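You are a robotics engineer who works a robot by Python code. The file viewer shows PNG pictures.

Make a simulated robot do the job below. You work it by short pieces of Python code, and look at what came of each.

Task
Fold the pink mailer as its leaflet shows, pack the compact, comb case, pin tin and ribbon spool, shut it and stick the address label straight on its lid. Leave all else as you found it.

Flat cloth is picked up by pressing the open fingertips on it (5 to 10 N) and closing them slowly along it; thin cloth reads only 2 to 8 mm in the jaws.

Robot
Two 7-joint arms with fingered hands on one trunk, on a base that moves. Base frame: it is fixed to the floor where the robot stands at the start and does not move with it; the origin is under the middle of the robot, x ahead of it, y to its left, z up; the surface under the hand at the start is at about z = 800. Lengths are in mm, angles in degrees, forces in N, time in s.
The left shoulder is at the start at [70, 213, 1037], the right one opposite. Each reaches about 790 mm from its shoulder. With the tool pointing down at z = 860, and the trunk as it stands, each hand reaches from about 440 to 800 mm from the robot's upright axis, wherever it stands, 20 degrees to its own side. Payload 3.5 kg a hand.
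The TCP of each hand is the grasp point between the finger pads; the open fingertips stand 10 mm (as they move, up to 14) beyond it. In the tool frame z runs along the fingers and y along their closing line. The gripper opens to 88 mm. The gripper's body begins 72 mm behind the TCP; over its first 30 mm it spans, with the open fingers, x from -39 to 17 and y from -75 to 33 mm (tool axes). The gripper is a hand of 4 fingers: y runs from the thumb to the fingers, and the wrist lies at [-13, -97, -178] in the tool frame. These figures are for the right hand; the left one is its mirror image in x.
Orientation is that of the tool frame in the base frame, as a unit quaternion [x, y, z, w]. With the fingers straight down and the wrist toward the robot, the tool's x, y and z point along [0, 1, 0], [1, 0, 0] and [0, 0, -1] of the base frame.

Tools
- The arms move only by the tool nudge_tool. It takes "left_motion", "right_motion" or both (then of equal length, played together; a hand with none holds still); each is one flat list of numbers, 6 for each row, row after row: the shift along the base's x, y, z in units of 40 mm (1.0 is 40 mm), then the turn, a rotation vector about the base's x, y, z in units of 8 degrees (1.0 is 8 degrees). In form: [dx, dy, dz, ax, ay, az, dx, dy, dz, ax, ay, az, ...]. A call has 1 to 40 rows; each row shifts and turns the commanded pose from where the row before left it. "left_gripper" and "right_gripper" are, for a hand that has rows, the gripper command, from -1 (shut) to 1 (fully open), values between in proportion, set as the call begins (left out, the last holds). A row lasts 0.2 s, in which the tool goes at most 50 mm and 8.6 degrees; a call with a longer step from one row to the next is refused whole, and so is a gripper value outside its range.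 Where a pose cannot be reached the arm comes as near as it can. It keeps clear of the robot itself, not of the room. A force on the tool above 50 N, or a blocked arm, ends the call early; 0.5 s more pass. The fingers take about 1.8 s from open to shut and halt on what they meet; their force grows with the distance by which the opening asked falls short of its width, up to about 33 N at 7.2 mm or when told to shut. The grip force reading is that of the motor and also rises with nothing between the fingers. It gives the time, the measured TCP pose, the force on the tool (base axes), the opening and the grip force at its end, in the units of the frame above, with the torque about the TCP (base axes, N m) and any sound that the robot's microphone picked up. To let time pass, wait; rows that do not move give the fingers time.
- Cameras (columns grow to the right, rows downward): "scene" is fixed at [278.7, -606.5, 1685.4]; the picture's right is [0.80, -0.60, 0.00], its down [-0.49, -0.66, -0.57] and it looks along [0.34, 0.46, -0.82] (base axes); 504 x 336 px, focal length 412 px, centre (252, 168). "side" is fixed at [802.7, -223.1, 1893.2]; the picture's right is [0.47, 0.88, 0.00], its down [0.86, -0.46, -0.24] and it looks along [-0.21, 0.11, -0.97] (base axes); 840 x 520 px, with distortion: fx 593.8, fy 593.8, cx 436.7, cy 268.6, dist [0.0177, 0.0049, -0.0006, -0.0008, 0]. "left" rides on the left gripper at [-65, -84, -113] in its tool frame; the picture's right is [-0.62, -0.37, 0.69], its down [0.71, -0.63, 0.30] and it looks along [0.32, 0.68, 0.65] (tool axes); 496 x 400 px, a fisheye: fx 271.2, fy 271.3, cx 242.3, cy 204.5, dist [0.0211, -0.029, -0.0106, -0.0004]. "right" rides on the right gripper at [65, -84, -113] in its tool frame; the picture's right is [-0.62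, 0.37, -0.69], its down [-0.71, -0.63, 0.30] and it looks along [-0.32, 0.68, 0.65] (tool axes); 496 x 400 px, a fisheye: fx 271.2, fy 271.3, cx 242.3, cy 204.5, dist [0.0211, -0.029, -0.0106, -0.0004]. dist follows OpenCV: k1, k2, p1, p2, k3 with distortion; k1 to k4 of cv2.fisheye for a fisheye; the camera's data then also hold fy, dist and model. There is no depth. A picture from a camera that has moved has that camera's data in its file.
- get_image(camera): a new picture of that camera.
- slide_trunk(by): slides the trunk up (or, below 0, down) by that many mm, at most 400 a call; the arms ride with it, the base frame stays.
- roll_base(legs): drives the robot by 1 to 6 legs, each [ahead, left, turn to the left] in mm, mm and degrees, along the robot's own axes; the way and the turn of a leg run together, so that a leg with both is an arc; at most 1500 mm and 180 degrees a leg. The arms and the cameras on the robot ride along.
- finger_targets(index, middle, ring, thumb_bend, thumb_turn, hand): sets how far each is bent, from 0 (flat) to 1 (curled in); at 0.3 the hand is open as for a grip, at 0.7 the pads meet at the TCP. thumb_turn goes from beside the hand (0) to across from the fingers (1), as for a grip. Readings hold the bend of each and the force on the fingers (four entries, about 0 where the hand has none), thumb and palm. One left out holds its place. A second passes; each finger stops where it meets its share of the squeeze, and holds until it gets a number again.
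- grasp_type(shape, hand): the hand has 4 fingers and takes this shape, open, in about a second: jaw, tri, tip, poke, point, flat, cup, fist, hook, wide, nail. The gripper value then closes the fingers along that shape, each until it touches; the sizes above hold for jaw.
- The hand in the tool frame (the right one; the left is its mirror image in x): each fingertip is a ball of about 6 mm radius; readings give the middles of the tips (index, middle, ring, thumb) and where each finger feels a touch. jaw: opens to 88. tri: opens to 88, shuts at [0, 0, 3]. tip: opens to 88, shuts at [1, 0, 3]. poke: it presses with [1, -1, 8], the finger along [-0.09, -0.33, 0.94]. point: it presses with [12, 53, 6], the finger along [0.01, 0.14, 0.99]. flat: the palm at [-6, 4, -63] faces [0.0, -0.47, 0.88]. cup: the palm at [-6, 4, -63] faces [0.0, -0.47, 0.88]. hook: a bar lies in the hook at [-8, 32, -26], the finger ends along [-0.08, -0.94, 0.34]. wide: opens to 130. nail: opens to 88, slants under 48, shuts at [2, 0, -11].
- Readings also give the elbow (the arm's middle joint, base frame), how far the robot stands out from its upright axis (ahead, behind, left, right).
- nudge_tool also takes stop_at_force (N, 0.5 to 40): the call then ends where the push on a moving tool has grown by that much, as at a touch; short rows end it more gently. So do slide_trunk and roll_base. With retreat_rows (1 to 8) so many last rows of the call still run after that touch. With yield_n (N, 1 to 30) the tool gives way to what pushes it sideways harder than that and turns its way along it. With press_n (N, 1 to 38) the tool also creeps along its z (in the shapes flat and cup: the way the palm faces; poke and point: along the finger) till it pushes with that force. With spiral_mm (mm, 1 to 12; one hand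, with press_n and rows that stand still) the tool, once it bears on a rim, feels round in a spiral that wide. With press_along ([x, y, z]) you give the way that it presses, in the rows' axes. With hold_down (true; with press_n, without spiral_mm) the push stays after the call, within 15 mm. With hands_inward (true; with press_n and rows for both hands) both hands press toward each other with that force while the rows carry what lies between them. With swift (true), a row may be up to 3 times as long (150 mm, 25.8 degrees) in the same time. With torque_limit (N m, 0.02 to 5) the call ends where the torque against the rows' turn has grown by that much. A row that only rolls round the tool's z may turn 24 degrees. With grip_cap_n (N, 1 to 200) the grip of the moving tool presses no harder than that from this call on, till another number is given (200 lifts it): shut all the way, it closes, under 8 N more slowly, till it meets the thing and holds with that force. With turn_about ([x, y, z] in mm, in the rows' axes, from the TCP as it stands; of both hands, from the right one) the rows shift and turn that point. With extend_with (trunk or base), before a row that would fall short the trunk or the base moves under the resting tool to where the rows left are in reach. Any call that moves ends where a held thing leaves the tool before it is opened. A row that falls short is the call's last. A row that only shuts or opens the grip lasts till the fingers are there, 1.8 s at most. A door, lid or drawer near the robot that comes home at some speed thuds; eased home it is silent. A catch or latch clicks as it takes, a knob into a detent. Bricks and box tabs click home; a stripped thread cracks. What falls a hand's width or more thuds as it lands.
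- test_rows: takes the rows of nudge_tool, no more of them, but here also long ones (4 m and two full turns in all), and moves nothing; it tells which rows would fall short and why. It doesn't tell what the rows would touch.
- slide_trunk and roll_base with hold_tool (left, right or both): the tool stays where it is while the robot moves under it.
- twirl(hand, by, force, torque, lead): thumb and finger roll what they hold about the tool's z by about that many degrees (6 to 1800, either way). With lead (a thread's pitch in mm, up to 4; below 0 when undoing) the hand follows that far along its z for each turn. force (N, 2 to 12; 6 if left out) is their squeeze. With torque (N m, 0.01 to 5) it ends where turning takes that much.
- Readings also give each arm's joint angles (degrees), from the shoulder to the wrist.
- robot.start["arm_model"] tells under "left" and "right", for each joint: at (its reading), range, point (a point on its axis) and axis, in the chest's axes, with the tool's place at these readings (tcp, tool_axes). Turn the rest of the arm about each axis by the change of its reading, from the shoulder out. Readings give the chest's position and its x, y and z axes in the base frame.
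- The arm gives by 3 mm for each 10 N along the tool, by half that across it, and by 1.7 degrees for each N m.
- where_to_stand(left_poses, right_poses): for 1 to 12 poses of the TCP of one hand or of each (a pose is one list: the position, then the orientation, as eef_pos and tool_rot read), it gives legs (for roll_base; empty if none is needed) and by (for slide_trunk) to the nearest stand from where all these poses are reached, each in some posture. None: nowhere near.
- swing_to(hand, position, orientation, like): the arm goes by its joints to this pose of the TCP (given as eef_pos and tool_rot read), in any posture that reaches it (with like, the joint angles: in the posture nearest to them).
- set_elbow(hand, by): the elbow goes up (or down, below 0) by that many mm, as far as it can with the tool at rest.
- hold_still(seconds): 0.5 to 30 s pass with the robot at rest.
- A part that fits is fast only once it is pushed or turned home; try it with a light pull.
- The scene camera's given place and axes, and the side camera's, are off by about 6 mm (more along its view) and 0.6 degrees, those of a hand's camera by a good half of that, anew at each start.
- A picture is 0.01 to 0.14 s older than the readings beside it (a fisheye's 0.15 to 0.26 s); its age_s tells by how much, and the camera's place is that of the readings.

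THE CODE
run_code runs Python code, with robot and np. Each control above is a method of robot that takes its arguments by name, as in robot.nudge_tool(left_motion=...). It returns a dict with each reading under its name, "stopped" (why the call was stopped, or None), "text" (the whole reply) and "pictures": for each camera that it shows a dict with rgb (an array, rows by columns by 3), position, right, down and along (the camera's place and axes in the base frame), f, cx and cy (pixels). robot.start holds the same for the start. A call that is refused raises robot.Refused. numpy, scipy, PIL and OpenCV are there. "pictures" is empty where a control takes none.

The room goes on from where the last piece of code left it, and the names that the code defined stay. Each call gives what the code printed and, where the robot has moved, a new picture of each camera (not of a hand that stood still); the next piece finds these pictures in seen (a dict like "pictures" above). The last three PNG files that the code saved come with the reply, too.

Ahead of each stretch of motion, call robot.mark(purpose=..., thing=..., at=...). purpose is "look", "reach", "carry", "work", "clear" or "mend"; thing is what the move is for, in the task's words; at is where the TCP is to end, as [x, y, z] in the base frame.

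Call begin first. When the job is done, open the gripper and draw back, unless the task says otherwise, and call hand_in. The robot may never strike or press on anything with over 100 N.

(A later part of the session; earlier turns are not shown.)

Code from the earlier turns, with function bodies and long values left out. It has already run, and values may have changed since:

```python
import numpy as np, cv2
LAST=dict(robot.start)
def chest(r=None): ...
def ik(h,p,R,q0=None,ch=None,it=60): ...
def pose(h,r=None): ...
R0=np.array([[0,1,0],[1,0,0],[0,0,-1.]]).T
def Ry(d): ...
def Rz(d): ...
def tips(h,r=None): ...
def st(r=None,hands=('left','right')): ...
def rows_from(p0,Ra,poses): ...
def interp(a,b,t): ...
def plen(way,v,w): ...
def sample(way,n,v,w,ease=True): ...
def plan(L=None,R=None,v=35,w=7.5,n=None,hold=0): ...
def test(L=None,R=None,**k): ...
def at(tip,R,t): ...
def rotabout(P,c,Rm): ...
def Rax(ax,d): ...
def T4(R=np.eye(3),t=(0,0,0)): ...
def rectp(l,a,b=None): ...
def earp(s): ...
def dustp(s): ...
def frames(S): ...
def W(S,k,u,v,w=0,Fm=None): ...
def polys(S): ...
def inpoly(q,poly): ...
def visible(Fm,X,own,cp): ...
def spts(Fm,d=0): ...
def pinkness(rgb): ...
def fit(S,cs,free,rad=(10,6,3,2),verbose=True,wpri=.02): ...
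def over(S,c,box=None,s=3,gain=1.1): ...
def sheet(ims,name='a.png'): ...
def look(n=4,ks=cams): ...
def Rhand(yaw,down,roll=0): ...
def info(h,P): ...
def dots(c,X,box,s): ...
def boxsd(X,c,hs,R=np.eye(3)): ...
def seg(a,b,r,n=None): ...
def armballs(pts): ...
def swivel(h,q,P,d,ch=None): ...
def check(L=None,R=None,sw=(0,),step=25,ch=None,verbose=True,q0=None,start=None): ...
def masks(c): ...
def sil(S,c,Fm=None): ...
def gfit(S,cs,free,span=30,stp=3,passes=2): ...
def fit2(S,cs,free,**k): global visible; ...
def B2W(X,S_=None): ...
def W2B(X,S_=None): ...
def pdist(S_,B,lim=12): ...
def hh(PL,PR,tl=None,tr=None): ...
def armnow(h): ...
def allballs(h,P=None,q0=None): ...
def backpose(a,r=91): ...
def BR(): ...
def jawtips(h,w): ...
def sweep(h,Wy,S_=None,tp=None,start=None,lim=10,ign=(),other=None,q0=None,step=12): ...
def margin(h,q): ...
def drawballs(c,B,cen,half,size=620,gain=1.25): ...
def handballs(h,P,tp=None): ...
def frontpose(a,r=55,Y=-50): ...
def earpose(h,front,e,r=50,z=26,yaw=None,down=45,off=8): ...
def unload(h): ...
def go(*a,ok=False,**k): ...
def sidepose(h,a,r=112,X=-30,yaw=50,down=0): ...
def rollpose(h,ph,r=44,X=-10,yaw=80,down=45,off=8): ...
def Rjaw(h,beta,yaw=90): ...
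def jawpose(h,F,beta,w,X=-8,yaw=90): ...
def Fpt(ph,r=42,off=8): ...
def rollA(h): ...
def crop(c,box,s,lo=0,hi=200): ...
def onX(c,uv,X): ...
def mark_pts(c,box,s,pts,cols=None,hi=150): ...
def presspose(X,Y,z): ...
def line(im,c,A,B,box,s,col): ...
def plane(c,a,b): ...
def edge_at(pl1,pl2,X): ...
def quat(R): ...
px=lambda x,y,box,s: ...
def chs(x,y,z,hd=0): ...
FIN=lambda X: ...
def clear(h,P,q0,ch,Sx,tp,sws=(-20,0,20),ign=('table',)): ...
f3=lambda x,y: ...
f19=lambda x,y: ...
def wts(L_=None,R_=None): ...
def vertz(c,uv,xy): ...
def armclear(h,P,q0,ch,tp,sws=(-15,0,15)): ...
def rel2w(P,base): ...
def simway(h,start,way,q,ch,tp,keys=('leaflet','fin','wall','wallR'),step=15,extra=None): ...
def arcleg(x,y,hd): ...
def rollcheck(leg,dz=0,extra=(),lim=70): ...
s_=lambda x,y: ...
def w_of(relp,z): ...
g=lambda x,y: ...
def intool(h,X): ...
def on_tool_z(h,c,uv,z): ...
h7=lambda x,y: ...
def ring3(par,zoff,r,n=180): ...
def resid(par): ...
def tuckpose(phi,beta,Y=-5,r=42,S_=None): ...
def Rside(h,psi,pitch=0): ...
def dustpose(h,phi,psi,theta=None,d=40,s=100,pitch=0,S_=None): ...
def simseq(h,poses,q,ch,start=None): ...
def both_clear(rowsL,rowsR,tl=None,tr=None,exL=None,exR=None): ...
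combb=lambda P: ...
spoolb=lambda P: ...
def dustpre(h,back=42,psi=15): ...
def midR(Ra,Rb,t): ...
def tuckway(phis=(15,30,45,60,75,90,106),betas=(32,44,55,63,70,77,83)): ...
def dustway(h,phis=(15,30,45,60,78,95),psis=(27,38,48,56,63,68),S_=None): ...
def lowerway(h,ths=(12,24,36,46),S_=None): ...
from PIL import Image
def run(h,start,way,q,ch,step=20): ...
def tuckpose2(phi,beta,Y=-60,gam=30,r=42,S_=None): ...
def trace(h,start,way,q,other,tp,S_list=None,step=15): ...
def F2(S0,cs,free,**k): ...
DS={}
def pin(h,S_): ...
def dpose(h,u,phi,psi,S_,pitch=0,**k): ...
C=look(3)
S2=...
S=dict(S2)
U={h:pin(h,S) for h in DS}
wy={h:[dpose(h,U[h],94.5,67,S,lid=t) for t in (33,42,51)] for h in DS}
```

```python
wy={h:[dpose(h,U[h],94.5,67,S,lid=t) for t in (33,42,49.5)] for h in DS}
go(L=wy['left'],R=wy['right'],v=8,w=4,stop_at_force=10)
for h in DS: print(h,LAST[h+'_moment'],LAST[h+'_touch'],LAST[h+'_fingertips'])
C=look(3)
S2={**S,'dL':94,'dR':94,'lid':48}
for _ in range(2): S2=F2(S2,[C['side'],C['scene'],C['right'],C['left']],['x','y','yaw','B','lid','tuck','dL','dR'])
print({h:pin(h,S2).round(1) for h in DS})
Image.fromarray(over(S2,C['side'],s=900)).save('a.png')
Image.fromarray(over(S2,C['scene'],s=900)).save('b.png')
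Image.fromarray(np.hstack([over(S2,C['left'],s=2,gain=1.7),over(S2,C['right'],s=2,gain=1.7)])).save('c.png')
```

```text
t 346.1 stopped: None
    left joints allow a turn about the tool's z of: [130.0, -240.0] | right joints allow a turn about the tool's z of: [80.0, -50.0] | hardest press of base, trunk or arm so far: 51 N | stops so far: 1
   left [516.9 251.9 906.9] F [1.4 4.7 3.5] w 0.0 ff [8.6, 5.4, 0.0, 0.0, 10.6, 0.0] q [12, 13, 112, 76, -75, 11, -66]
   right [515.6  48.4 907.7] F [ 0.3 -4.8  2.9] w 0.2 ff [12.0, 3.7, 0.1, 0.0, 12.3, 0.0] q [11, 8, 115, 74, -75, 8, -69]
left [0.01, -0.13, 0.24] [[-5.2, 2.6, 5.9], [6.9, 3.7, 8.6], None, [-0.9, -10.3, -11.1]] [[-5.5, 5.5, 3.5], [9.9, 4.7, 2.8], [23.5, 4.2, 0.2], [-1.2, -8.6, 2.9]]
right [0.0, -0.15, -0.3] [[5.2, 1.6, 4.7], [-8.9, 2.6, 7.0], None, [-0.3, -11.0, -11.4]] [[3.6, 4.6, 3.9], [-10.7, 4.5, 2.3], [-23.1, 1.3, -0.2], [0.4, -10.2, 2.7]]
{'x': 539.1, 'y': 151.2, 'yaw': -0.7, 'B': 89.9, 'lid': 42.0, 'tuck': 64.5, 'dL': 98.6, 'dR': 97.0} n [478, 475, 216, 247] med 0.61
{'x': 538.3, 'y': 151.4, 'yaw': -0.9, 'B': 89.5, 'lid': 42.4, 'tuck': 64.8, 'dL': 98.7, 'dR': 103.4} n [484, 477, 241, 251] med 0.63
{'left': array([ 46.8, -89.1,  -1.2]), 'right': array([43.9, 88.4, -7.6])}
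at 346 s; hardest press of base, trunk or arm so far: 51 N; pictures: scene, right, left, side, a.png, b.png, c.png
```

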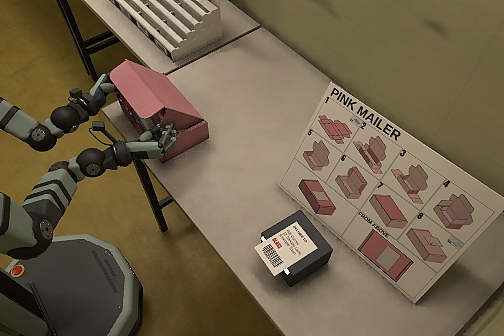

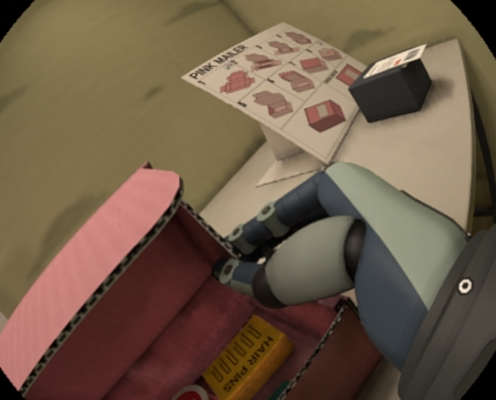

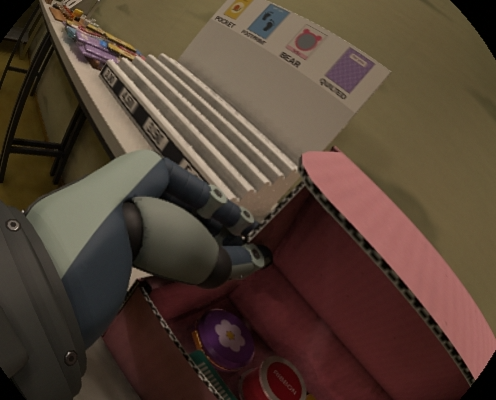

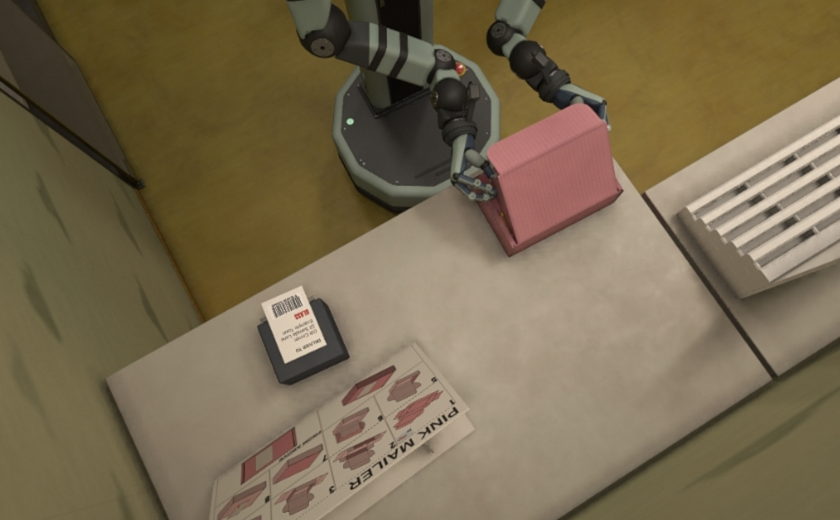

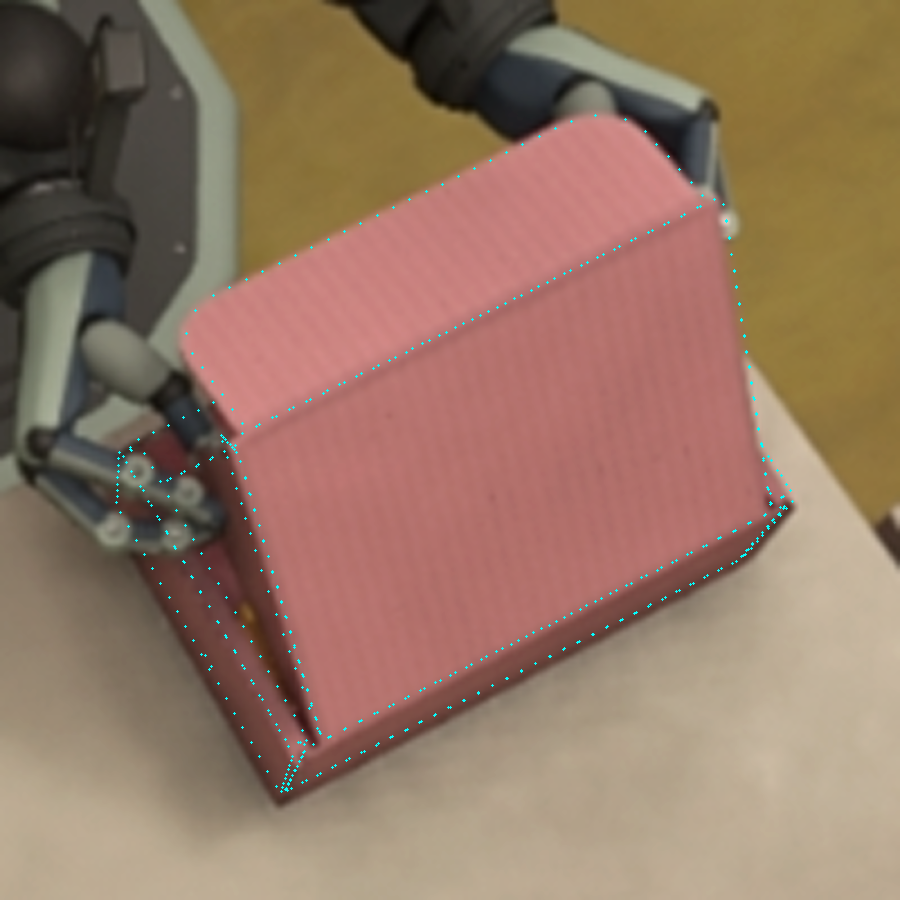

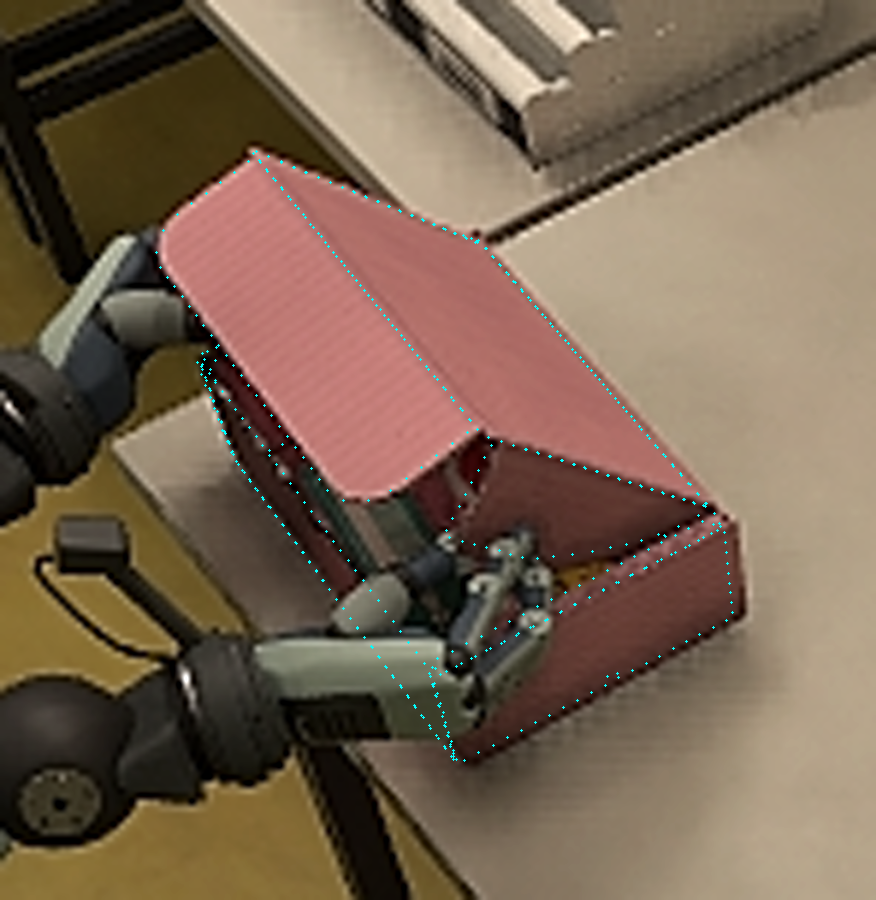

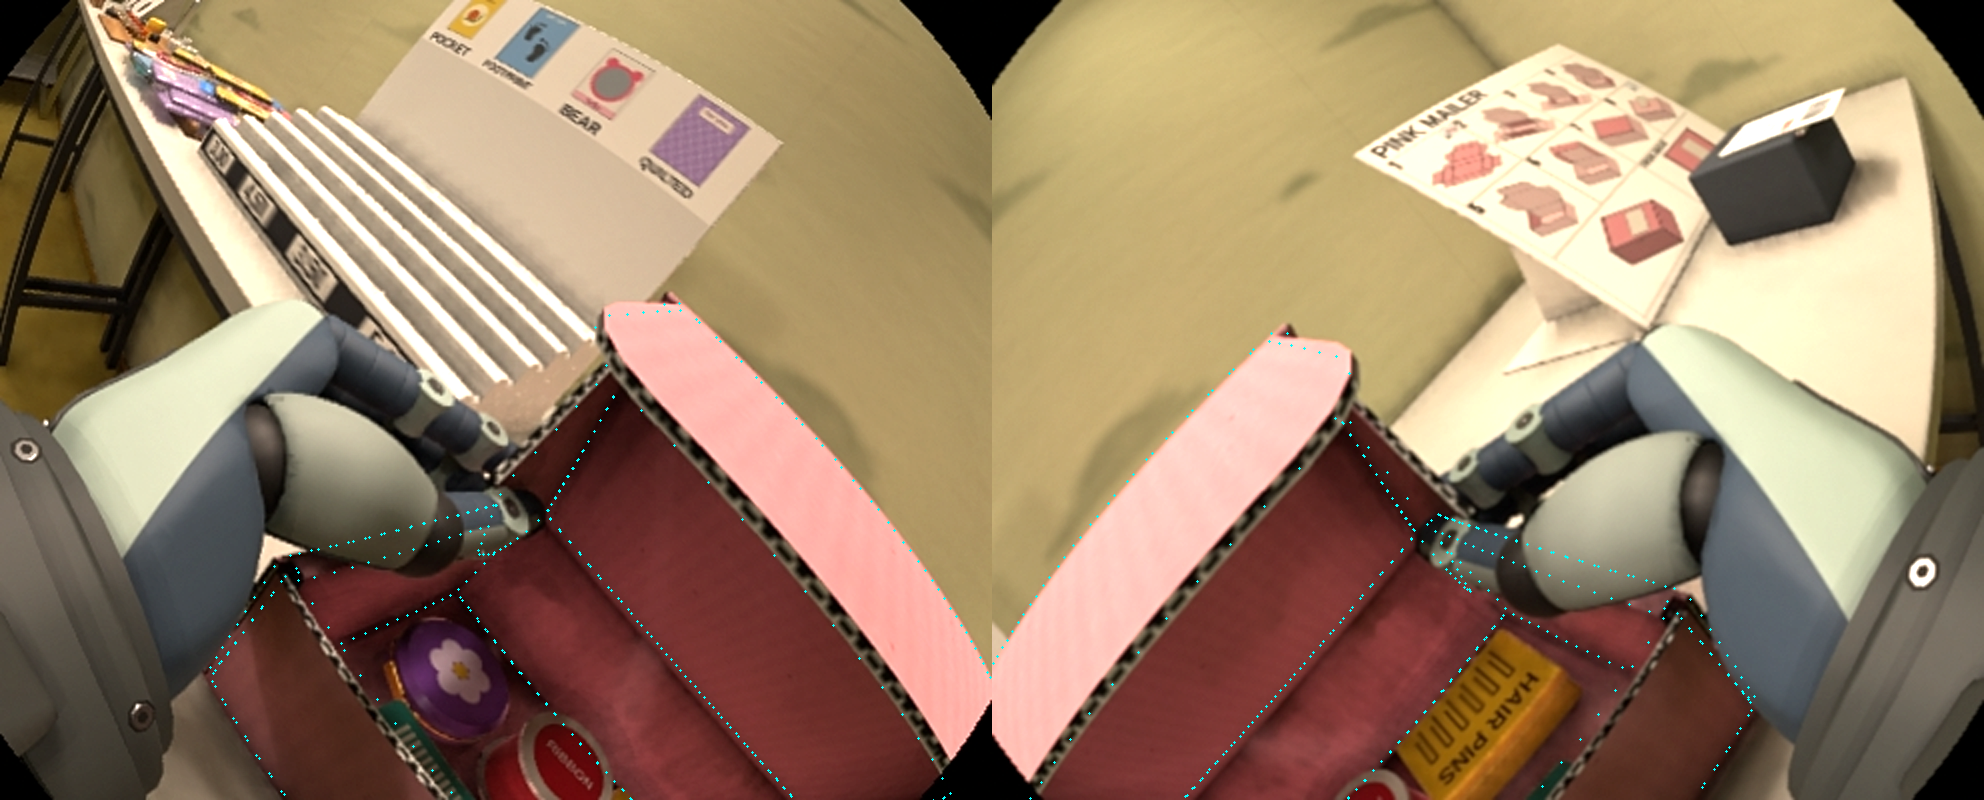

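```python
S={**S2,'x':539.5,'B':88,'lid':44.3,'dL':97,'dR':97,'tuck':65}
Image.fromarray(over(S,C['scene'],s=900)).save('b.png')
def corner(S_,alpha,phi,Yc=20,r=38,a=33,off=8.6):
    S_={**S_,'lid':180-S_['B']-alpha,'tuck':phi};Fm=frames(S_)
    th=W(S_,'tuck',r,Yc,-off,Fm);fi=W(S_,'lid',143-a,Yc,-off,Fm);d=(fi-th)@BR(S_) if BR.__code__.co_argcount else (fi-th)@BR()
    D=np.hypot(d[0],d[2]);beta=np.degrees(np.arctan2(d[2],d[0]));R=BR()@Ry(-beta)@R0;w=D-12.6
    return (th-R@np.array([0,-w/2-6.5,2.5]),R),w,beta
for al,ph in ((47.7,88),(47.7,96),(47.7,104),(35,104),(24,104),(18,104)):
    P,w,b=corner(S,al,ph);print(al,ph,W2B(P[0]).round(1),round(w,1),round(b,1),pdist({**S,'lid':180-S['B']-al,'tuck':ph},handballs('left',P,jawtips('left',w)),5))
RB=np.r_[handballs('right',pose('right')),armballs(ik('right',*pose('right'))[3])]
for ph in (80,90,96,104): print(ph,pdist({**S,'tuck':ph},RB,15).get('tuck'))
```

```text
47.7 88 [-23.6  20.  157.4] 50.5 -0.5 {'lid': (-1, 29, [110, 15, -7]), 'tuck': (1, 56, [38, 20, -9])}
47.7 96 [-22.4  20.  155.1] 47.8 3.8 {'lid': (-1, 29, [110, 15, -7]), 'tuck': (1, 56, [38, 20, -9])}
47.7 104 [-20.9  20.  153. ] 44.8 8.2 {'lid': (-1, 29, [110, 15, -7]), 'tuck': (1, 56, [38, 20, -9])}
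35 104 [-37.3  20.  129.7] 44.8 20.9 {'lid': (-1, 29, [110, 15, -7]), 'tuck': (1, 56, [38, 20, -9])}
24 104 [-47.1  20.  107.1] 44.8 31.9 {'lid': (-1, 29, [110, 15, -7]), 'tuck': (1, 56, [38, 20, -9])}
18 104 [-50.6  20.   94.1] 44.8 37.9 {'F': (0, 56, [74, -20, 1]), 'lid': (-1, 29, [110, 15, -7]), 'tuck': (1, 56, [38, 20, -9])}
80 None
90 None
96 None
104 (13, 53, [75, -98, 11])
at 346 s; hardest press of base, trunk or arm so far: 51 N; pictures: b.png
```

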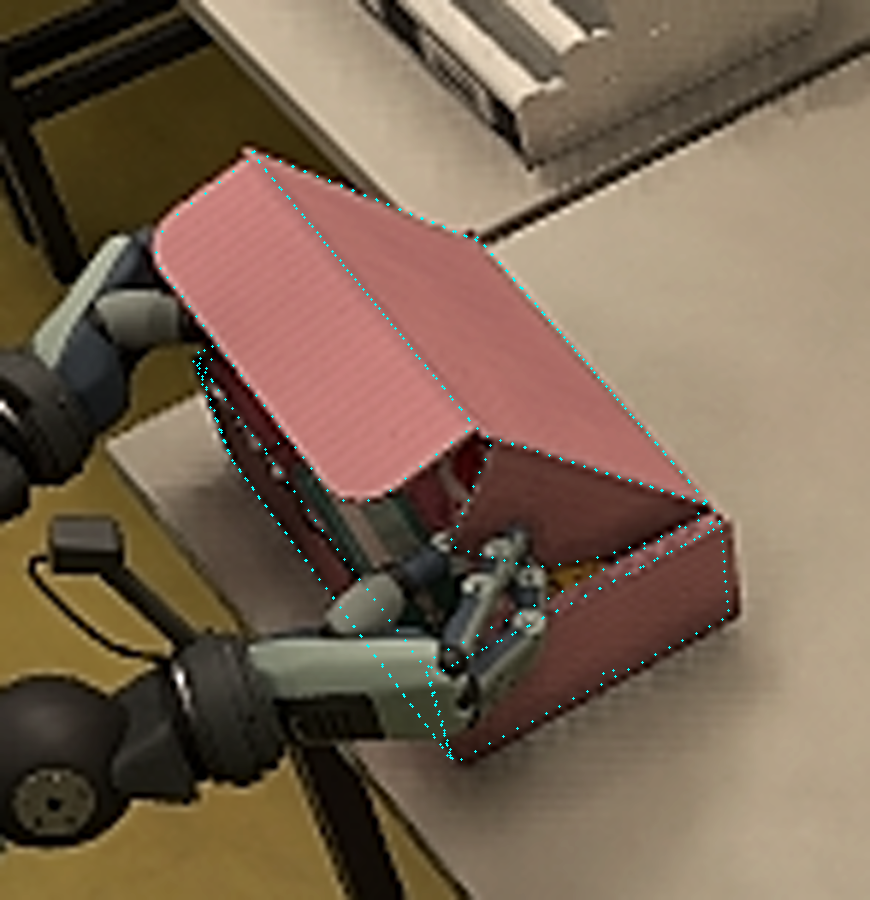

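```python
pL,RL=pose('left');pR,RR=pose('right')
a_L=(pL+[0,6,0],Rz(2.5)@RL);a_R=(pR+[0,-6,0],Rz(-2.5)@RR)
print(a_L[1][:,2],RL[:,2],both_clear([a_L],[a_R]))
Pc,wc,bc=corner(S,47.7,100)
pre=(Pc[0]+[0,0,34],Pc[1])
l1=(a_L[0]-a_L[1][:,2]*34+[0,2,5],a_L[1])
wl_=[l1,(B2W([-75,165,125]),midR(a_L[1],pre[1],.12)),(B2W([-62,165,185]),midR(a_L[1],pre[1],.45)),(B2W([-38,95,215]),midR(a_L[1],pre[1],.8)),(pre[0]+[-2,15,18],pre[1]),pre]
S3={**S,'dL':88,'dR':88}
q=sweep('left',wl_[:1],S_=S3,tp=jawtips('left',30),start=a_L,lim=12,other=RB)
q=sweep('left',wl_[1:],S_=S3,tp=jawtips('left',46),start=l1,lim=20,other=RB,q0=q)
rest=[Pc]+[corner(S,a,104)[0] for a in (35,24,18)]
print(run('left',pre,rest,q,chest()))
test(L=[a_L]+wl_+rest,v=27)
```

```text
[ 0.9 -0.4 -0. ] [ 0.9 -0.4 -0. ] [29]
left q [8, 16, 111, 83, -80, 11, -69] {'dL': (10, 56, [63, -109, 15], '@0.50'), 'oL': (11, 47, [81, 25, -13], '@0.25'), 'sL': (11, 47, [-13, 25, -14], '@0.25')}
left q [40, 9, 145, 100, 82, 85, -63] {'dL': (19, 56, [77, -129, 5], '@0.04'), 'IK': (-34, '@0.93'), 'tuck': (10, 56, [26, 20, -18], '@1.00')}
(array([ 81.3,   6. ,  40.4, 103.1,  15. ,  93.9, -26. ]), 7, 2, 3, array([ 358.,  365., 1206.]))
24 rows: left hand would fall short: row 14 (row 14: joint 3 at its end (1 is at the shoulder); short by 13.0 mm and 6.0 degrees; another posture of the arm reaches the last pose; with extend_with the robot looks for a place from which the rows are in reach)
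left fingertips at the last pose, as now bent (base frame): [[496.0, 163.0, 896.0], [495.0, 178.0, 897.0], [493.0, 191.0, 898.0], [484.0, 167.0, 888.0]]
at 346 s; hardest press of base, trunk or arm so far: 51 N; pictures: scene, side
```

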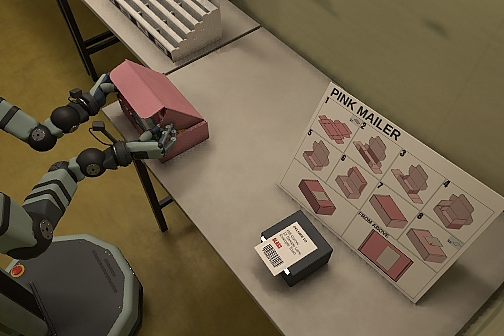

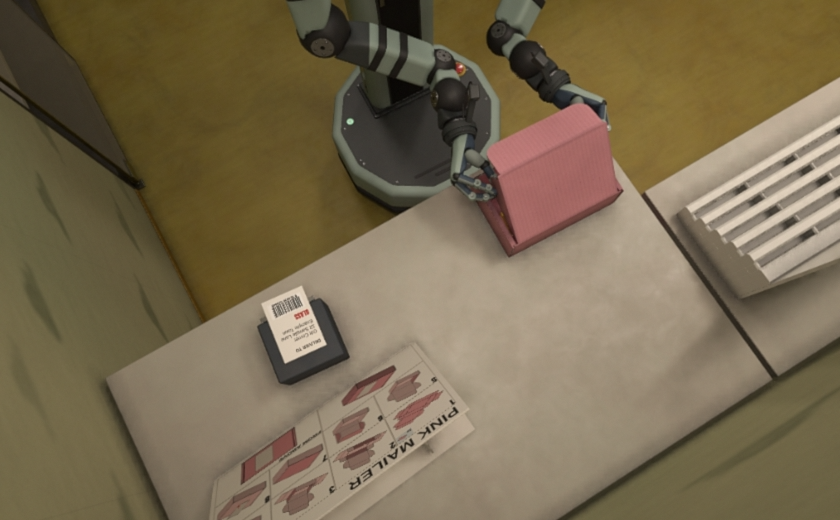

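```python
q00=np.array(LAST['left_joint angles'])
for psi,pit,pp in ((40,15,(-60,170,135)),(25,25,(-50,175,145)),(10,35,(-35,170,160)),(25,45,(-45,160,165)),(0,50,(-25,150,185))):
    Rm=Rside('left',psi,pit)
    wl_=[l1,(B2W([-68,150,117]),midR(a_L[1],Rm,.3)),(B2W(pp),Rm),(B2W([-25,100,212]),midR(Rm,pre[1],.55)),(pre[0]+[0,18,18],midR(Rm,pre[1],.93)),pre]
    q,*a=run('left',a_L,wl_,q00,chest());q2,*b=run('left',pre,rest,q,chest())
    print(psi,pit,Rm[:,2].round(2),q.round(),a,q2.round(),b)
    t=robot.test_rows(**plan(L=[a_L]+wl_+rest,v=27))['text'];print('   ',t[:150])
```

```text
40 15 [ 0.6 -0.8 -0.3] [ 82.  18.  91. 101.  82.  50. -12.] [0, 2, 5, array([ 357.,  414., 1232.])] [ 77.   7.  50. 101.  45.  95.  -6.] [0, 5, 5, array([ 353.,  366., 1187.])]
    every row is in reach
left fingertips at the last pose, as now bent (base frame): [[496.0, 162.0, 897.0], [495.0, 177.0, 897.0], [493.0, 190.0, 898.0]
25 25 [ 0.4 -0.8 -0.4] [ 82.  18.  91. 101.  82.  50. -12.] [0, 2, 5, array([ 357.,  414., 1232.])] [ 77.   7.  50. 101.  45.  95.  -6.] [0, 5, 5, array([ 353.,  366., 1187.])]
    every row is in reach
left fingertips at the last pose, as now bent (base frame): [[496.0, 163.0, 897.0], [495.0, 178.0, 897.0], [493.0, 191.0, 899.0]
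10 35 [ 0.1 -0.8 -0.6] [ 82.  18.  91. 101.  82.  50. -12.] [0, 2, 5, array([ 357.,  414., 1232.])] [ 77.   7.  50. 101.  45.  95.  -6.] [0, 5, 5, array([ 353.,  366., 1187.])]
    every row is in reach
left fingertips at the last pose, as now bent (base frame): [[496.0, 162.0, 897.0], [495.0, 177.0, 897.0], [492.0, 190.0, 899.0]
25 45 [ 0.3 -0.7 -0.7] [ 82.  18.  91. 101.  82.  50. -12.] [0, 2, 5, array([ 357.,  414., 1234.])] [ 77.   7.  50. 101.  46.  95.  -5.] [0, 6, 5, array([ 353.,  366., 1187.])]
    every row is in reach
left fingertips at the last pose, as now bent (base frame): [[496.0, 162.0, 896.0], [495.0, 177.0, 896.0], [493.0, 190.0, 898.0]
0 50 [-0.  -0.6 -0.8] [ 82.  18.  91. 101.  82.  50. -12.] [0, 2, 5, array([ 357.,  414., 1232.])] [ 77.   7.  50. 101.  45.  95.  -6.] [0, 5, 5, array([ 353.,  366., 1187.])]
    every row is in reach
left fingertips at the last pose, as now bent (base frame): [[496.0, 162.0, 896.0], [495.0, 177.0, 896.0], [493.0, 190.0, 898.0]
at 346 s; hardest press of base, trunk or arm so far: 51 N; pictures: scene, side
```

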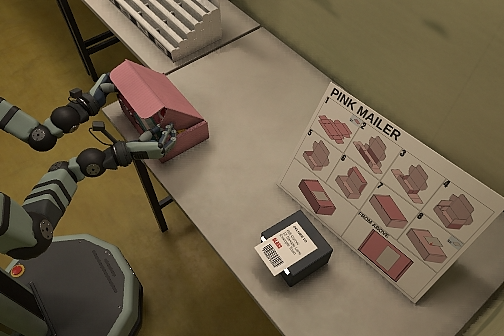

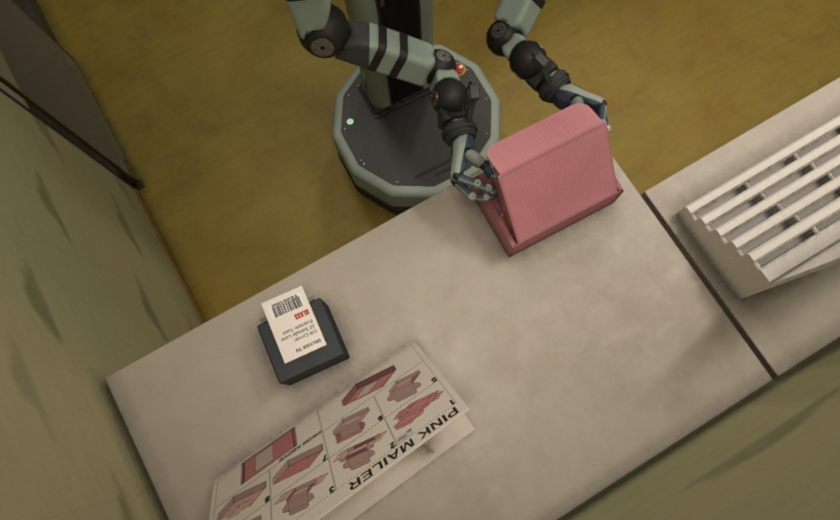

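```python
Rm=Rside('left',35,22)
wl_=[(B2W([-70,150,118]),midR(a_L[1],Rm,.3)),(B2W([-58,168,150]),Rm),(B2W([-32,115,207]),midR(Rm,pre[1],.5)),(pre[0]+[0,25,18],midR(Rm,pre[1],.92)),pre]
q=sweep('left',wl_,S_=S3,tp=jawtips('left',46),start=l1,lim=20,other=RB)
robot.mark(purpose='clear',thing='left dust flap',at=l1[0].round().tolist())
go(L=[a_L],R=[a_R],n=3)
for h in DS: print(h,LAST[h+'_moment'])
pL,RL=pose('left')
l1=(pL-RL[:,2]*34+[0,2,5],RL)
go(L=[(pL+[0,0,.5],RL)],n=2,lg=28)
go(L=[l1],n=3)
print(LAST['right_moment'])
C=look(3)
S2={**S,'dL':88,'dR':88}
for _ in range(2): S2=F2(S2,[C['side'],C['scene'],C['right'],C['left']],['x','y','yaw','B','lid','tuck','dL','dR'])
print(pin('right',S2).round(1))
Image.fromarray(over(S2,C['side'],s=900)).save('a.png')
Image.fromarray(over(S2,C['scene'],s=900)).save('b.png')
Image.fromarray(np.hstack([over(S2,C['left'],s=2,gain=1.7),over(S2,C['right'],s=2,gain=1.7)])).save('c.png')
```

```text
left q [82, 18, 91, 101, 82, 50, -12] {'tuck': (10, 56, [26, 20, -18], '@1.00')}
t 347.0 stopped: None
    left joints allow a turn about the tool's z of: [130.0, -230.0] | right joints allow a turn about the tool's z of: [80.0, -50.0] | hardest press of base, trunk or arm so far: 51 N | stops so far: 1
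   left [516.9 256.3 906.2] F [0.3 1.9 1.7] w 0.2 ff [5.9, 4.4, 0.0, 0.1, 8.7, 0.0] q [10, 11, 117, 76, -74, 9, -68]
   right [515.1  44.1 907.7] F [-0.7 -3.   0.8] w 0.2 ff [8.4, 3.2, 0.1, 0.0, 10.1, 0.0] q [11, 7, 116, 72, -77, 9, -69]
left [0.03, -0.08, 0.14]
right [-0.03, -0.08, -0.13]
t 348.6 stopped: None
    left joints allow a turn about the tool's z of: [130.0, -230.0] | hardest press of base, trunk or arm so far: 51 N | stops so far: 1
   left [516.9 253.8 904.3] F [-1.   0.1  0.8] w 29.4 ff [0.0, 0.0, 0.0, 0.0, 0.0, 0.0] q [10, 11, 116, 76, -74, 9, -67]
   right [516.6  44.4 908.5] F [-0.7 -1.5  2.5] w 0.2 ff [7.1, 2.8, 0.1, 0.1, 9.1, 0.0] q [11, 7, 115, 72, -76, 9, -69]
t 350.3 stopped: None
    left joints allow a turn about the tool's z of: [160.0, -80.0] | hardest press of base, trunk or arm so far: 51 N | stops so far: 1
   left [486.1 269.1 913. ] F [-0.4 -0.1  0.2] w 29.1 ff [0.1, 0.1, 0.0, 0.0, 0.1, 0.1] q [4, 15, 118, 85, -75, 6, -72]
   right [516.7  44.7 908.4] F [ 0.2 -1.8  2.7] w 0.2 ff [7.3, 2.8, 0.1, 0.0, 9.0, 0.1] q [11, 7, 115, 73, -76, 9, -69]
[-0.01, -0.06, -0.07]
{'x': 540.0, 'y': 153.4, 'yaw': -0.2, 'B': 91.5, 'lid': 39.7, 'tuck': 66.4, 'dL': 95.7, 'dR': 91.4} n [472, 468, 207, 234] med 0.51
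{'x': 540.1, 'y': 154.4, 'yaw': -0.1, 'B': 91.8, 'lid': 39.3, 'tuck': 65.1, 'dL': 97.8, 'dR': 91.4} n [480, 471, 225, 244] med 0.51
[44.4 87.9 -4.8]
at 350 s; hardest press of base, trunk or arm so far: 51 N; pictures: scene, left, side, a.png, b.png, c.png
```

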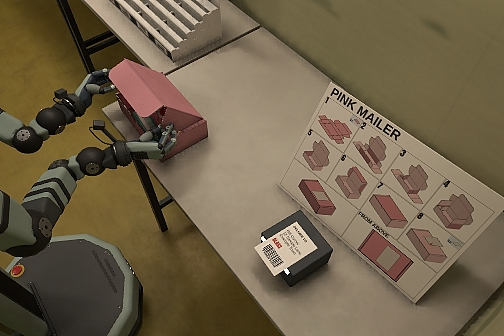

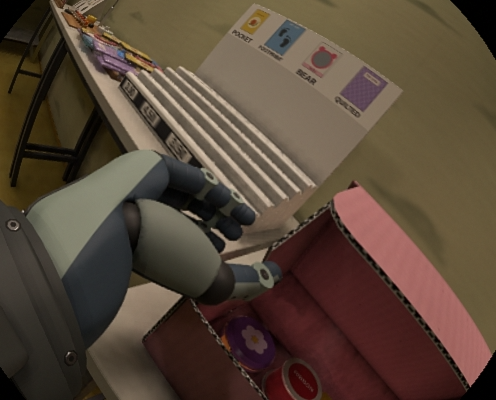

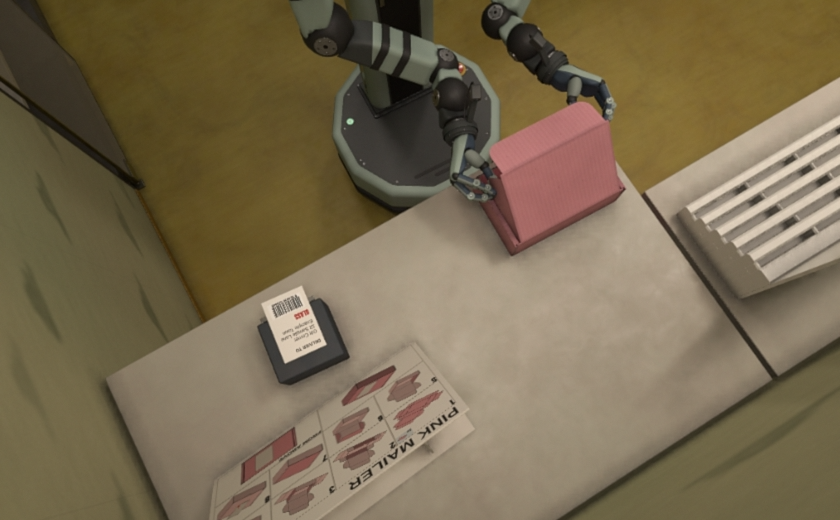

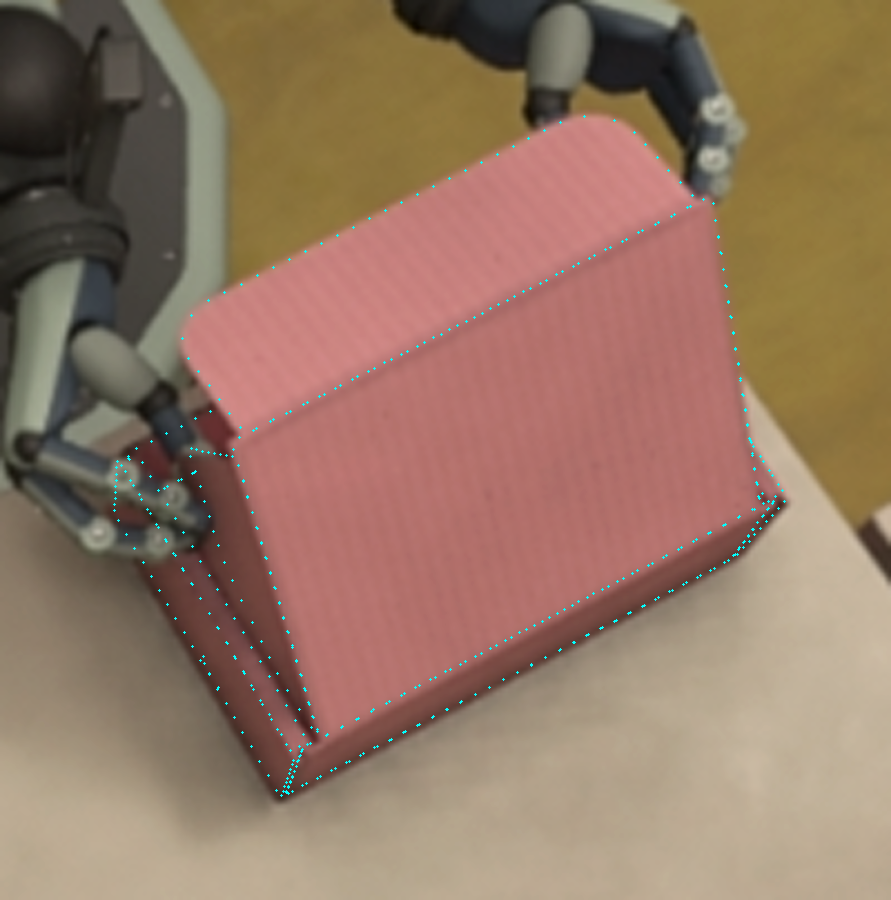

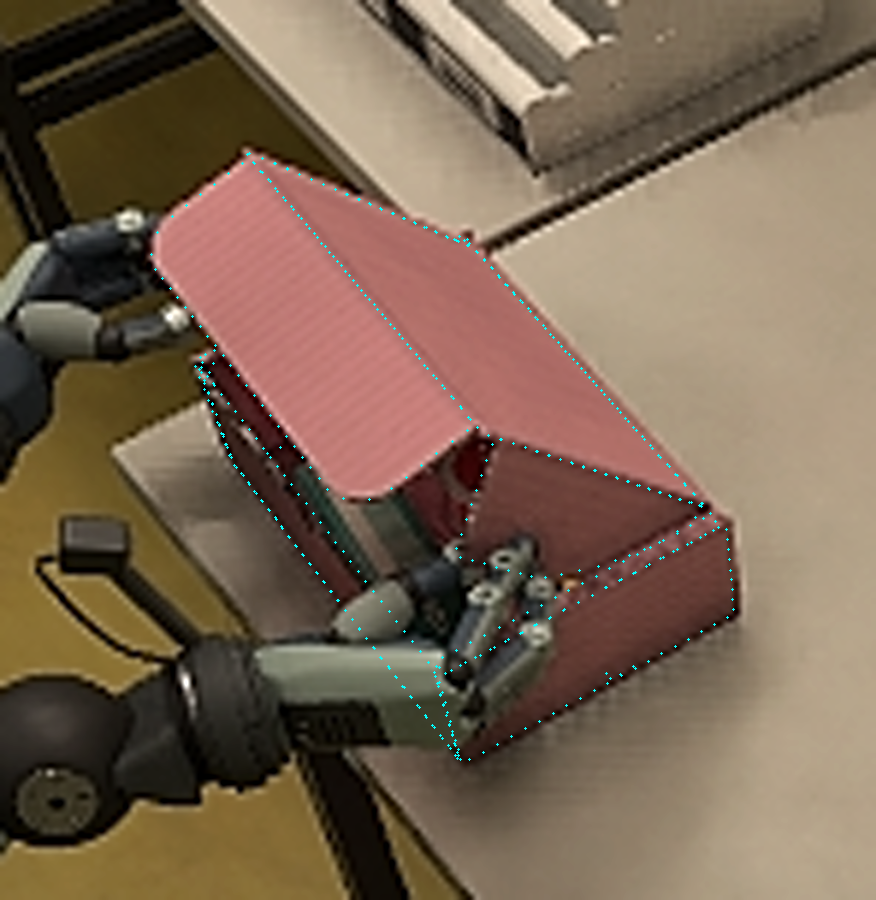

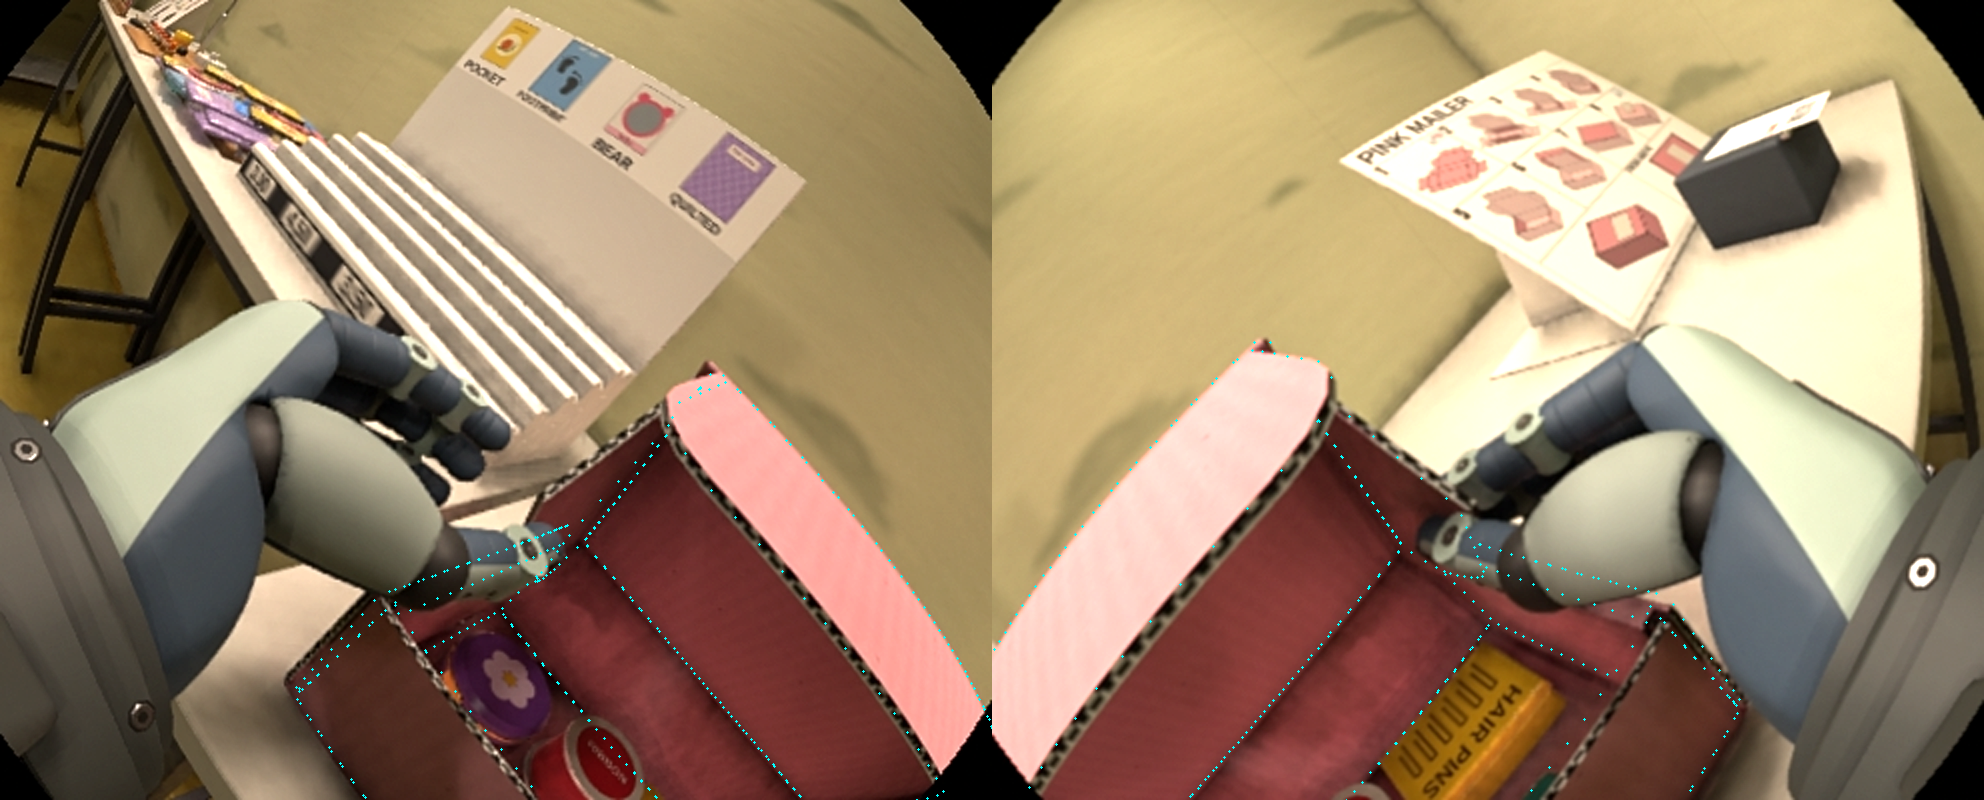

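```python
S={**S2,'dL':88,'dR':90}
al=180-S['B']-S['lid']
Pc,wc,bc=corner(S,al,104);pre=(Pc[0]+[-2,0,33],Pc[1]);print(al,wc,bc)
RL=pose('left')[1]
wl_=[(B2W([-70,150,118]),midR(RL,Rm,.3)),(B2W([-58,168,150]),Rm),(B2W([-34,115,209]),midR(Rm,pre[1],.5)),(pre[0]+[0,25,18],midR(Rm,pre[1],.92)),pre]
RB=np.r_[handballs('right',pose('right')),armballs(ik('right',*pose('right'))[3])]
sweep('left',wl_,tp=jawtips('left',46),lim=20,other=RB)
t=test(L=wl_,v=27);assert 'every row' in t
robot.mark(purpose='reach',thing='lid and tuck flap',at=Pc[0].round().tolist())
go(L=wl_,v=27,lg=46)
C=look(3)
S2=dict(S)
for _ in range(2): S2=F2(S2,[C['side'],C['scene'],C['right'],C['left']],['x','y','yaw','B','lid','tuck'])
print(pin('right',S2).round(1),LAST['left_fingertips'])
Image.fromarray(over(S2,C['side'],s=900)).save('a.png')
Image.fromarray(over(S2,C['scene'],s=900)).save('b.png')
Image.fromarray(np.hstack([over(S2,C['left'],s=2,gain=1.2),over(S2,C['right'],s=2,gain=1.7)])).save('c.png')
```

```text
48.85401024493126 44.80113338220236 7.081906804598487
left q [84, 17, 88, 103, 82, 50, -8] {'dL': (17, 56, [76, -125, 11], '@0.04'), 'tuck': (7, 56, [28, 20, -15], '@1.00'), 'lid': (20, 29, [136, 15, -28], '@1.00')}
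17 rows: every row is in reach
left fingertips at the last pose, as now bent (base frame): [[534.0, 171.0, 991.0], [534.0, 185.0, 991.0], [533.0, 199.0, 994.0], [493.0, 176.0, 987.0]]
t 354.2 stopped: None
    left joints allow a turn about the tool's z of: [200.0, -70.0] | hardest press of base, trunk or arm so far: 51 N | stops so far: 1
   left [513.6 175.6 991.8] F [-0.1  0.3 -0.5] w 44.4 ff [0.1, 0.0, 0.0, 0.1, 0.0, 0.0] q [85, 18, 87, 104, 83, 50, -6]
   right [516.4  45.3 907.5] F [ 0.7 -0.1  1.5] w 0.2 ff [6.4, 2.4, 0.0, 0.0, 8.6, 0.0] q [10, 7, 116, 73, -76, 8, -70]
{'x': 539.7, 'y': 155.2, 'yaw': 0.4, 'B': 90.9, 'lid': 40.8, 'tuck': 64.4} n [432, 466, 221, 239] med 0.48
{'x': 539.6, 'y': 155.2, 'yaw': 0.5, 'B': 90.9, 'lid': 40.8, 'tuck': 64.4} n [433, 467, 224, 238] med 0.49
[46.  89.  -3.7] [[-5.2, 29.2, 3.2], [9.0, 28.9, 2.6], [23.0, 29.8, 0.1], [-0.4, -30.0, 1.9]]
at 354 s; hardest press of base, trunk or arm so far: 51 N; pictures: scene, left, side, a.png, b.png, c.png
```

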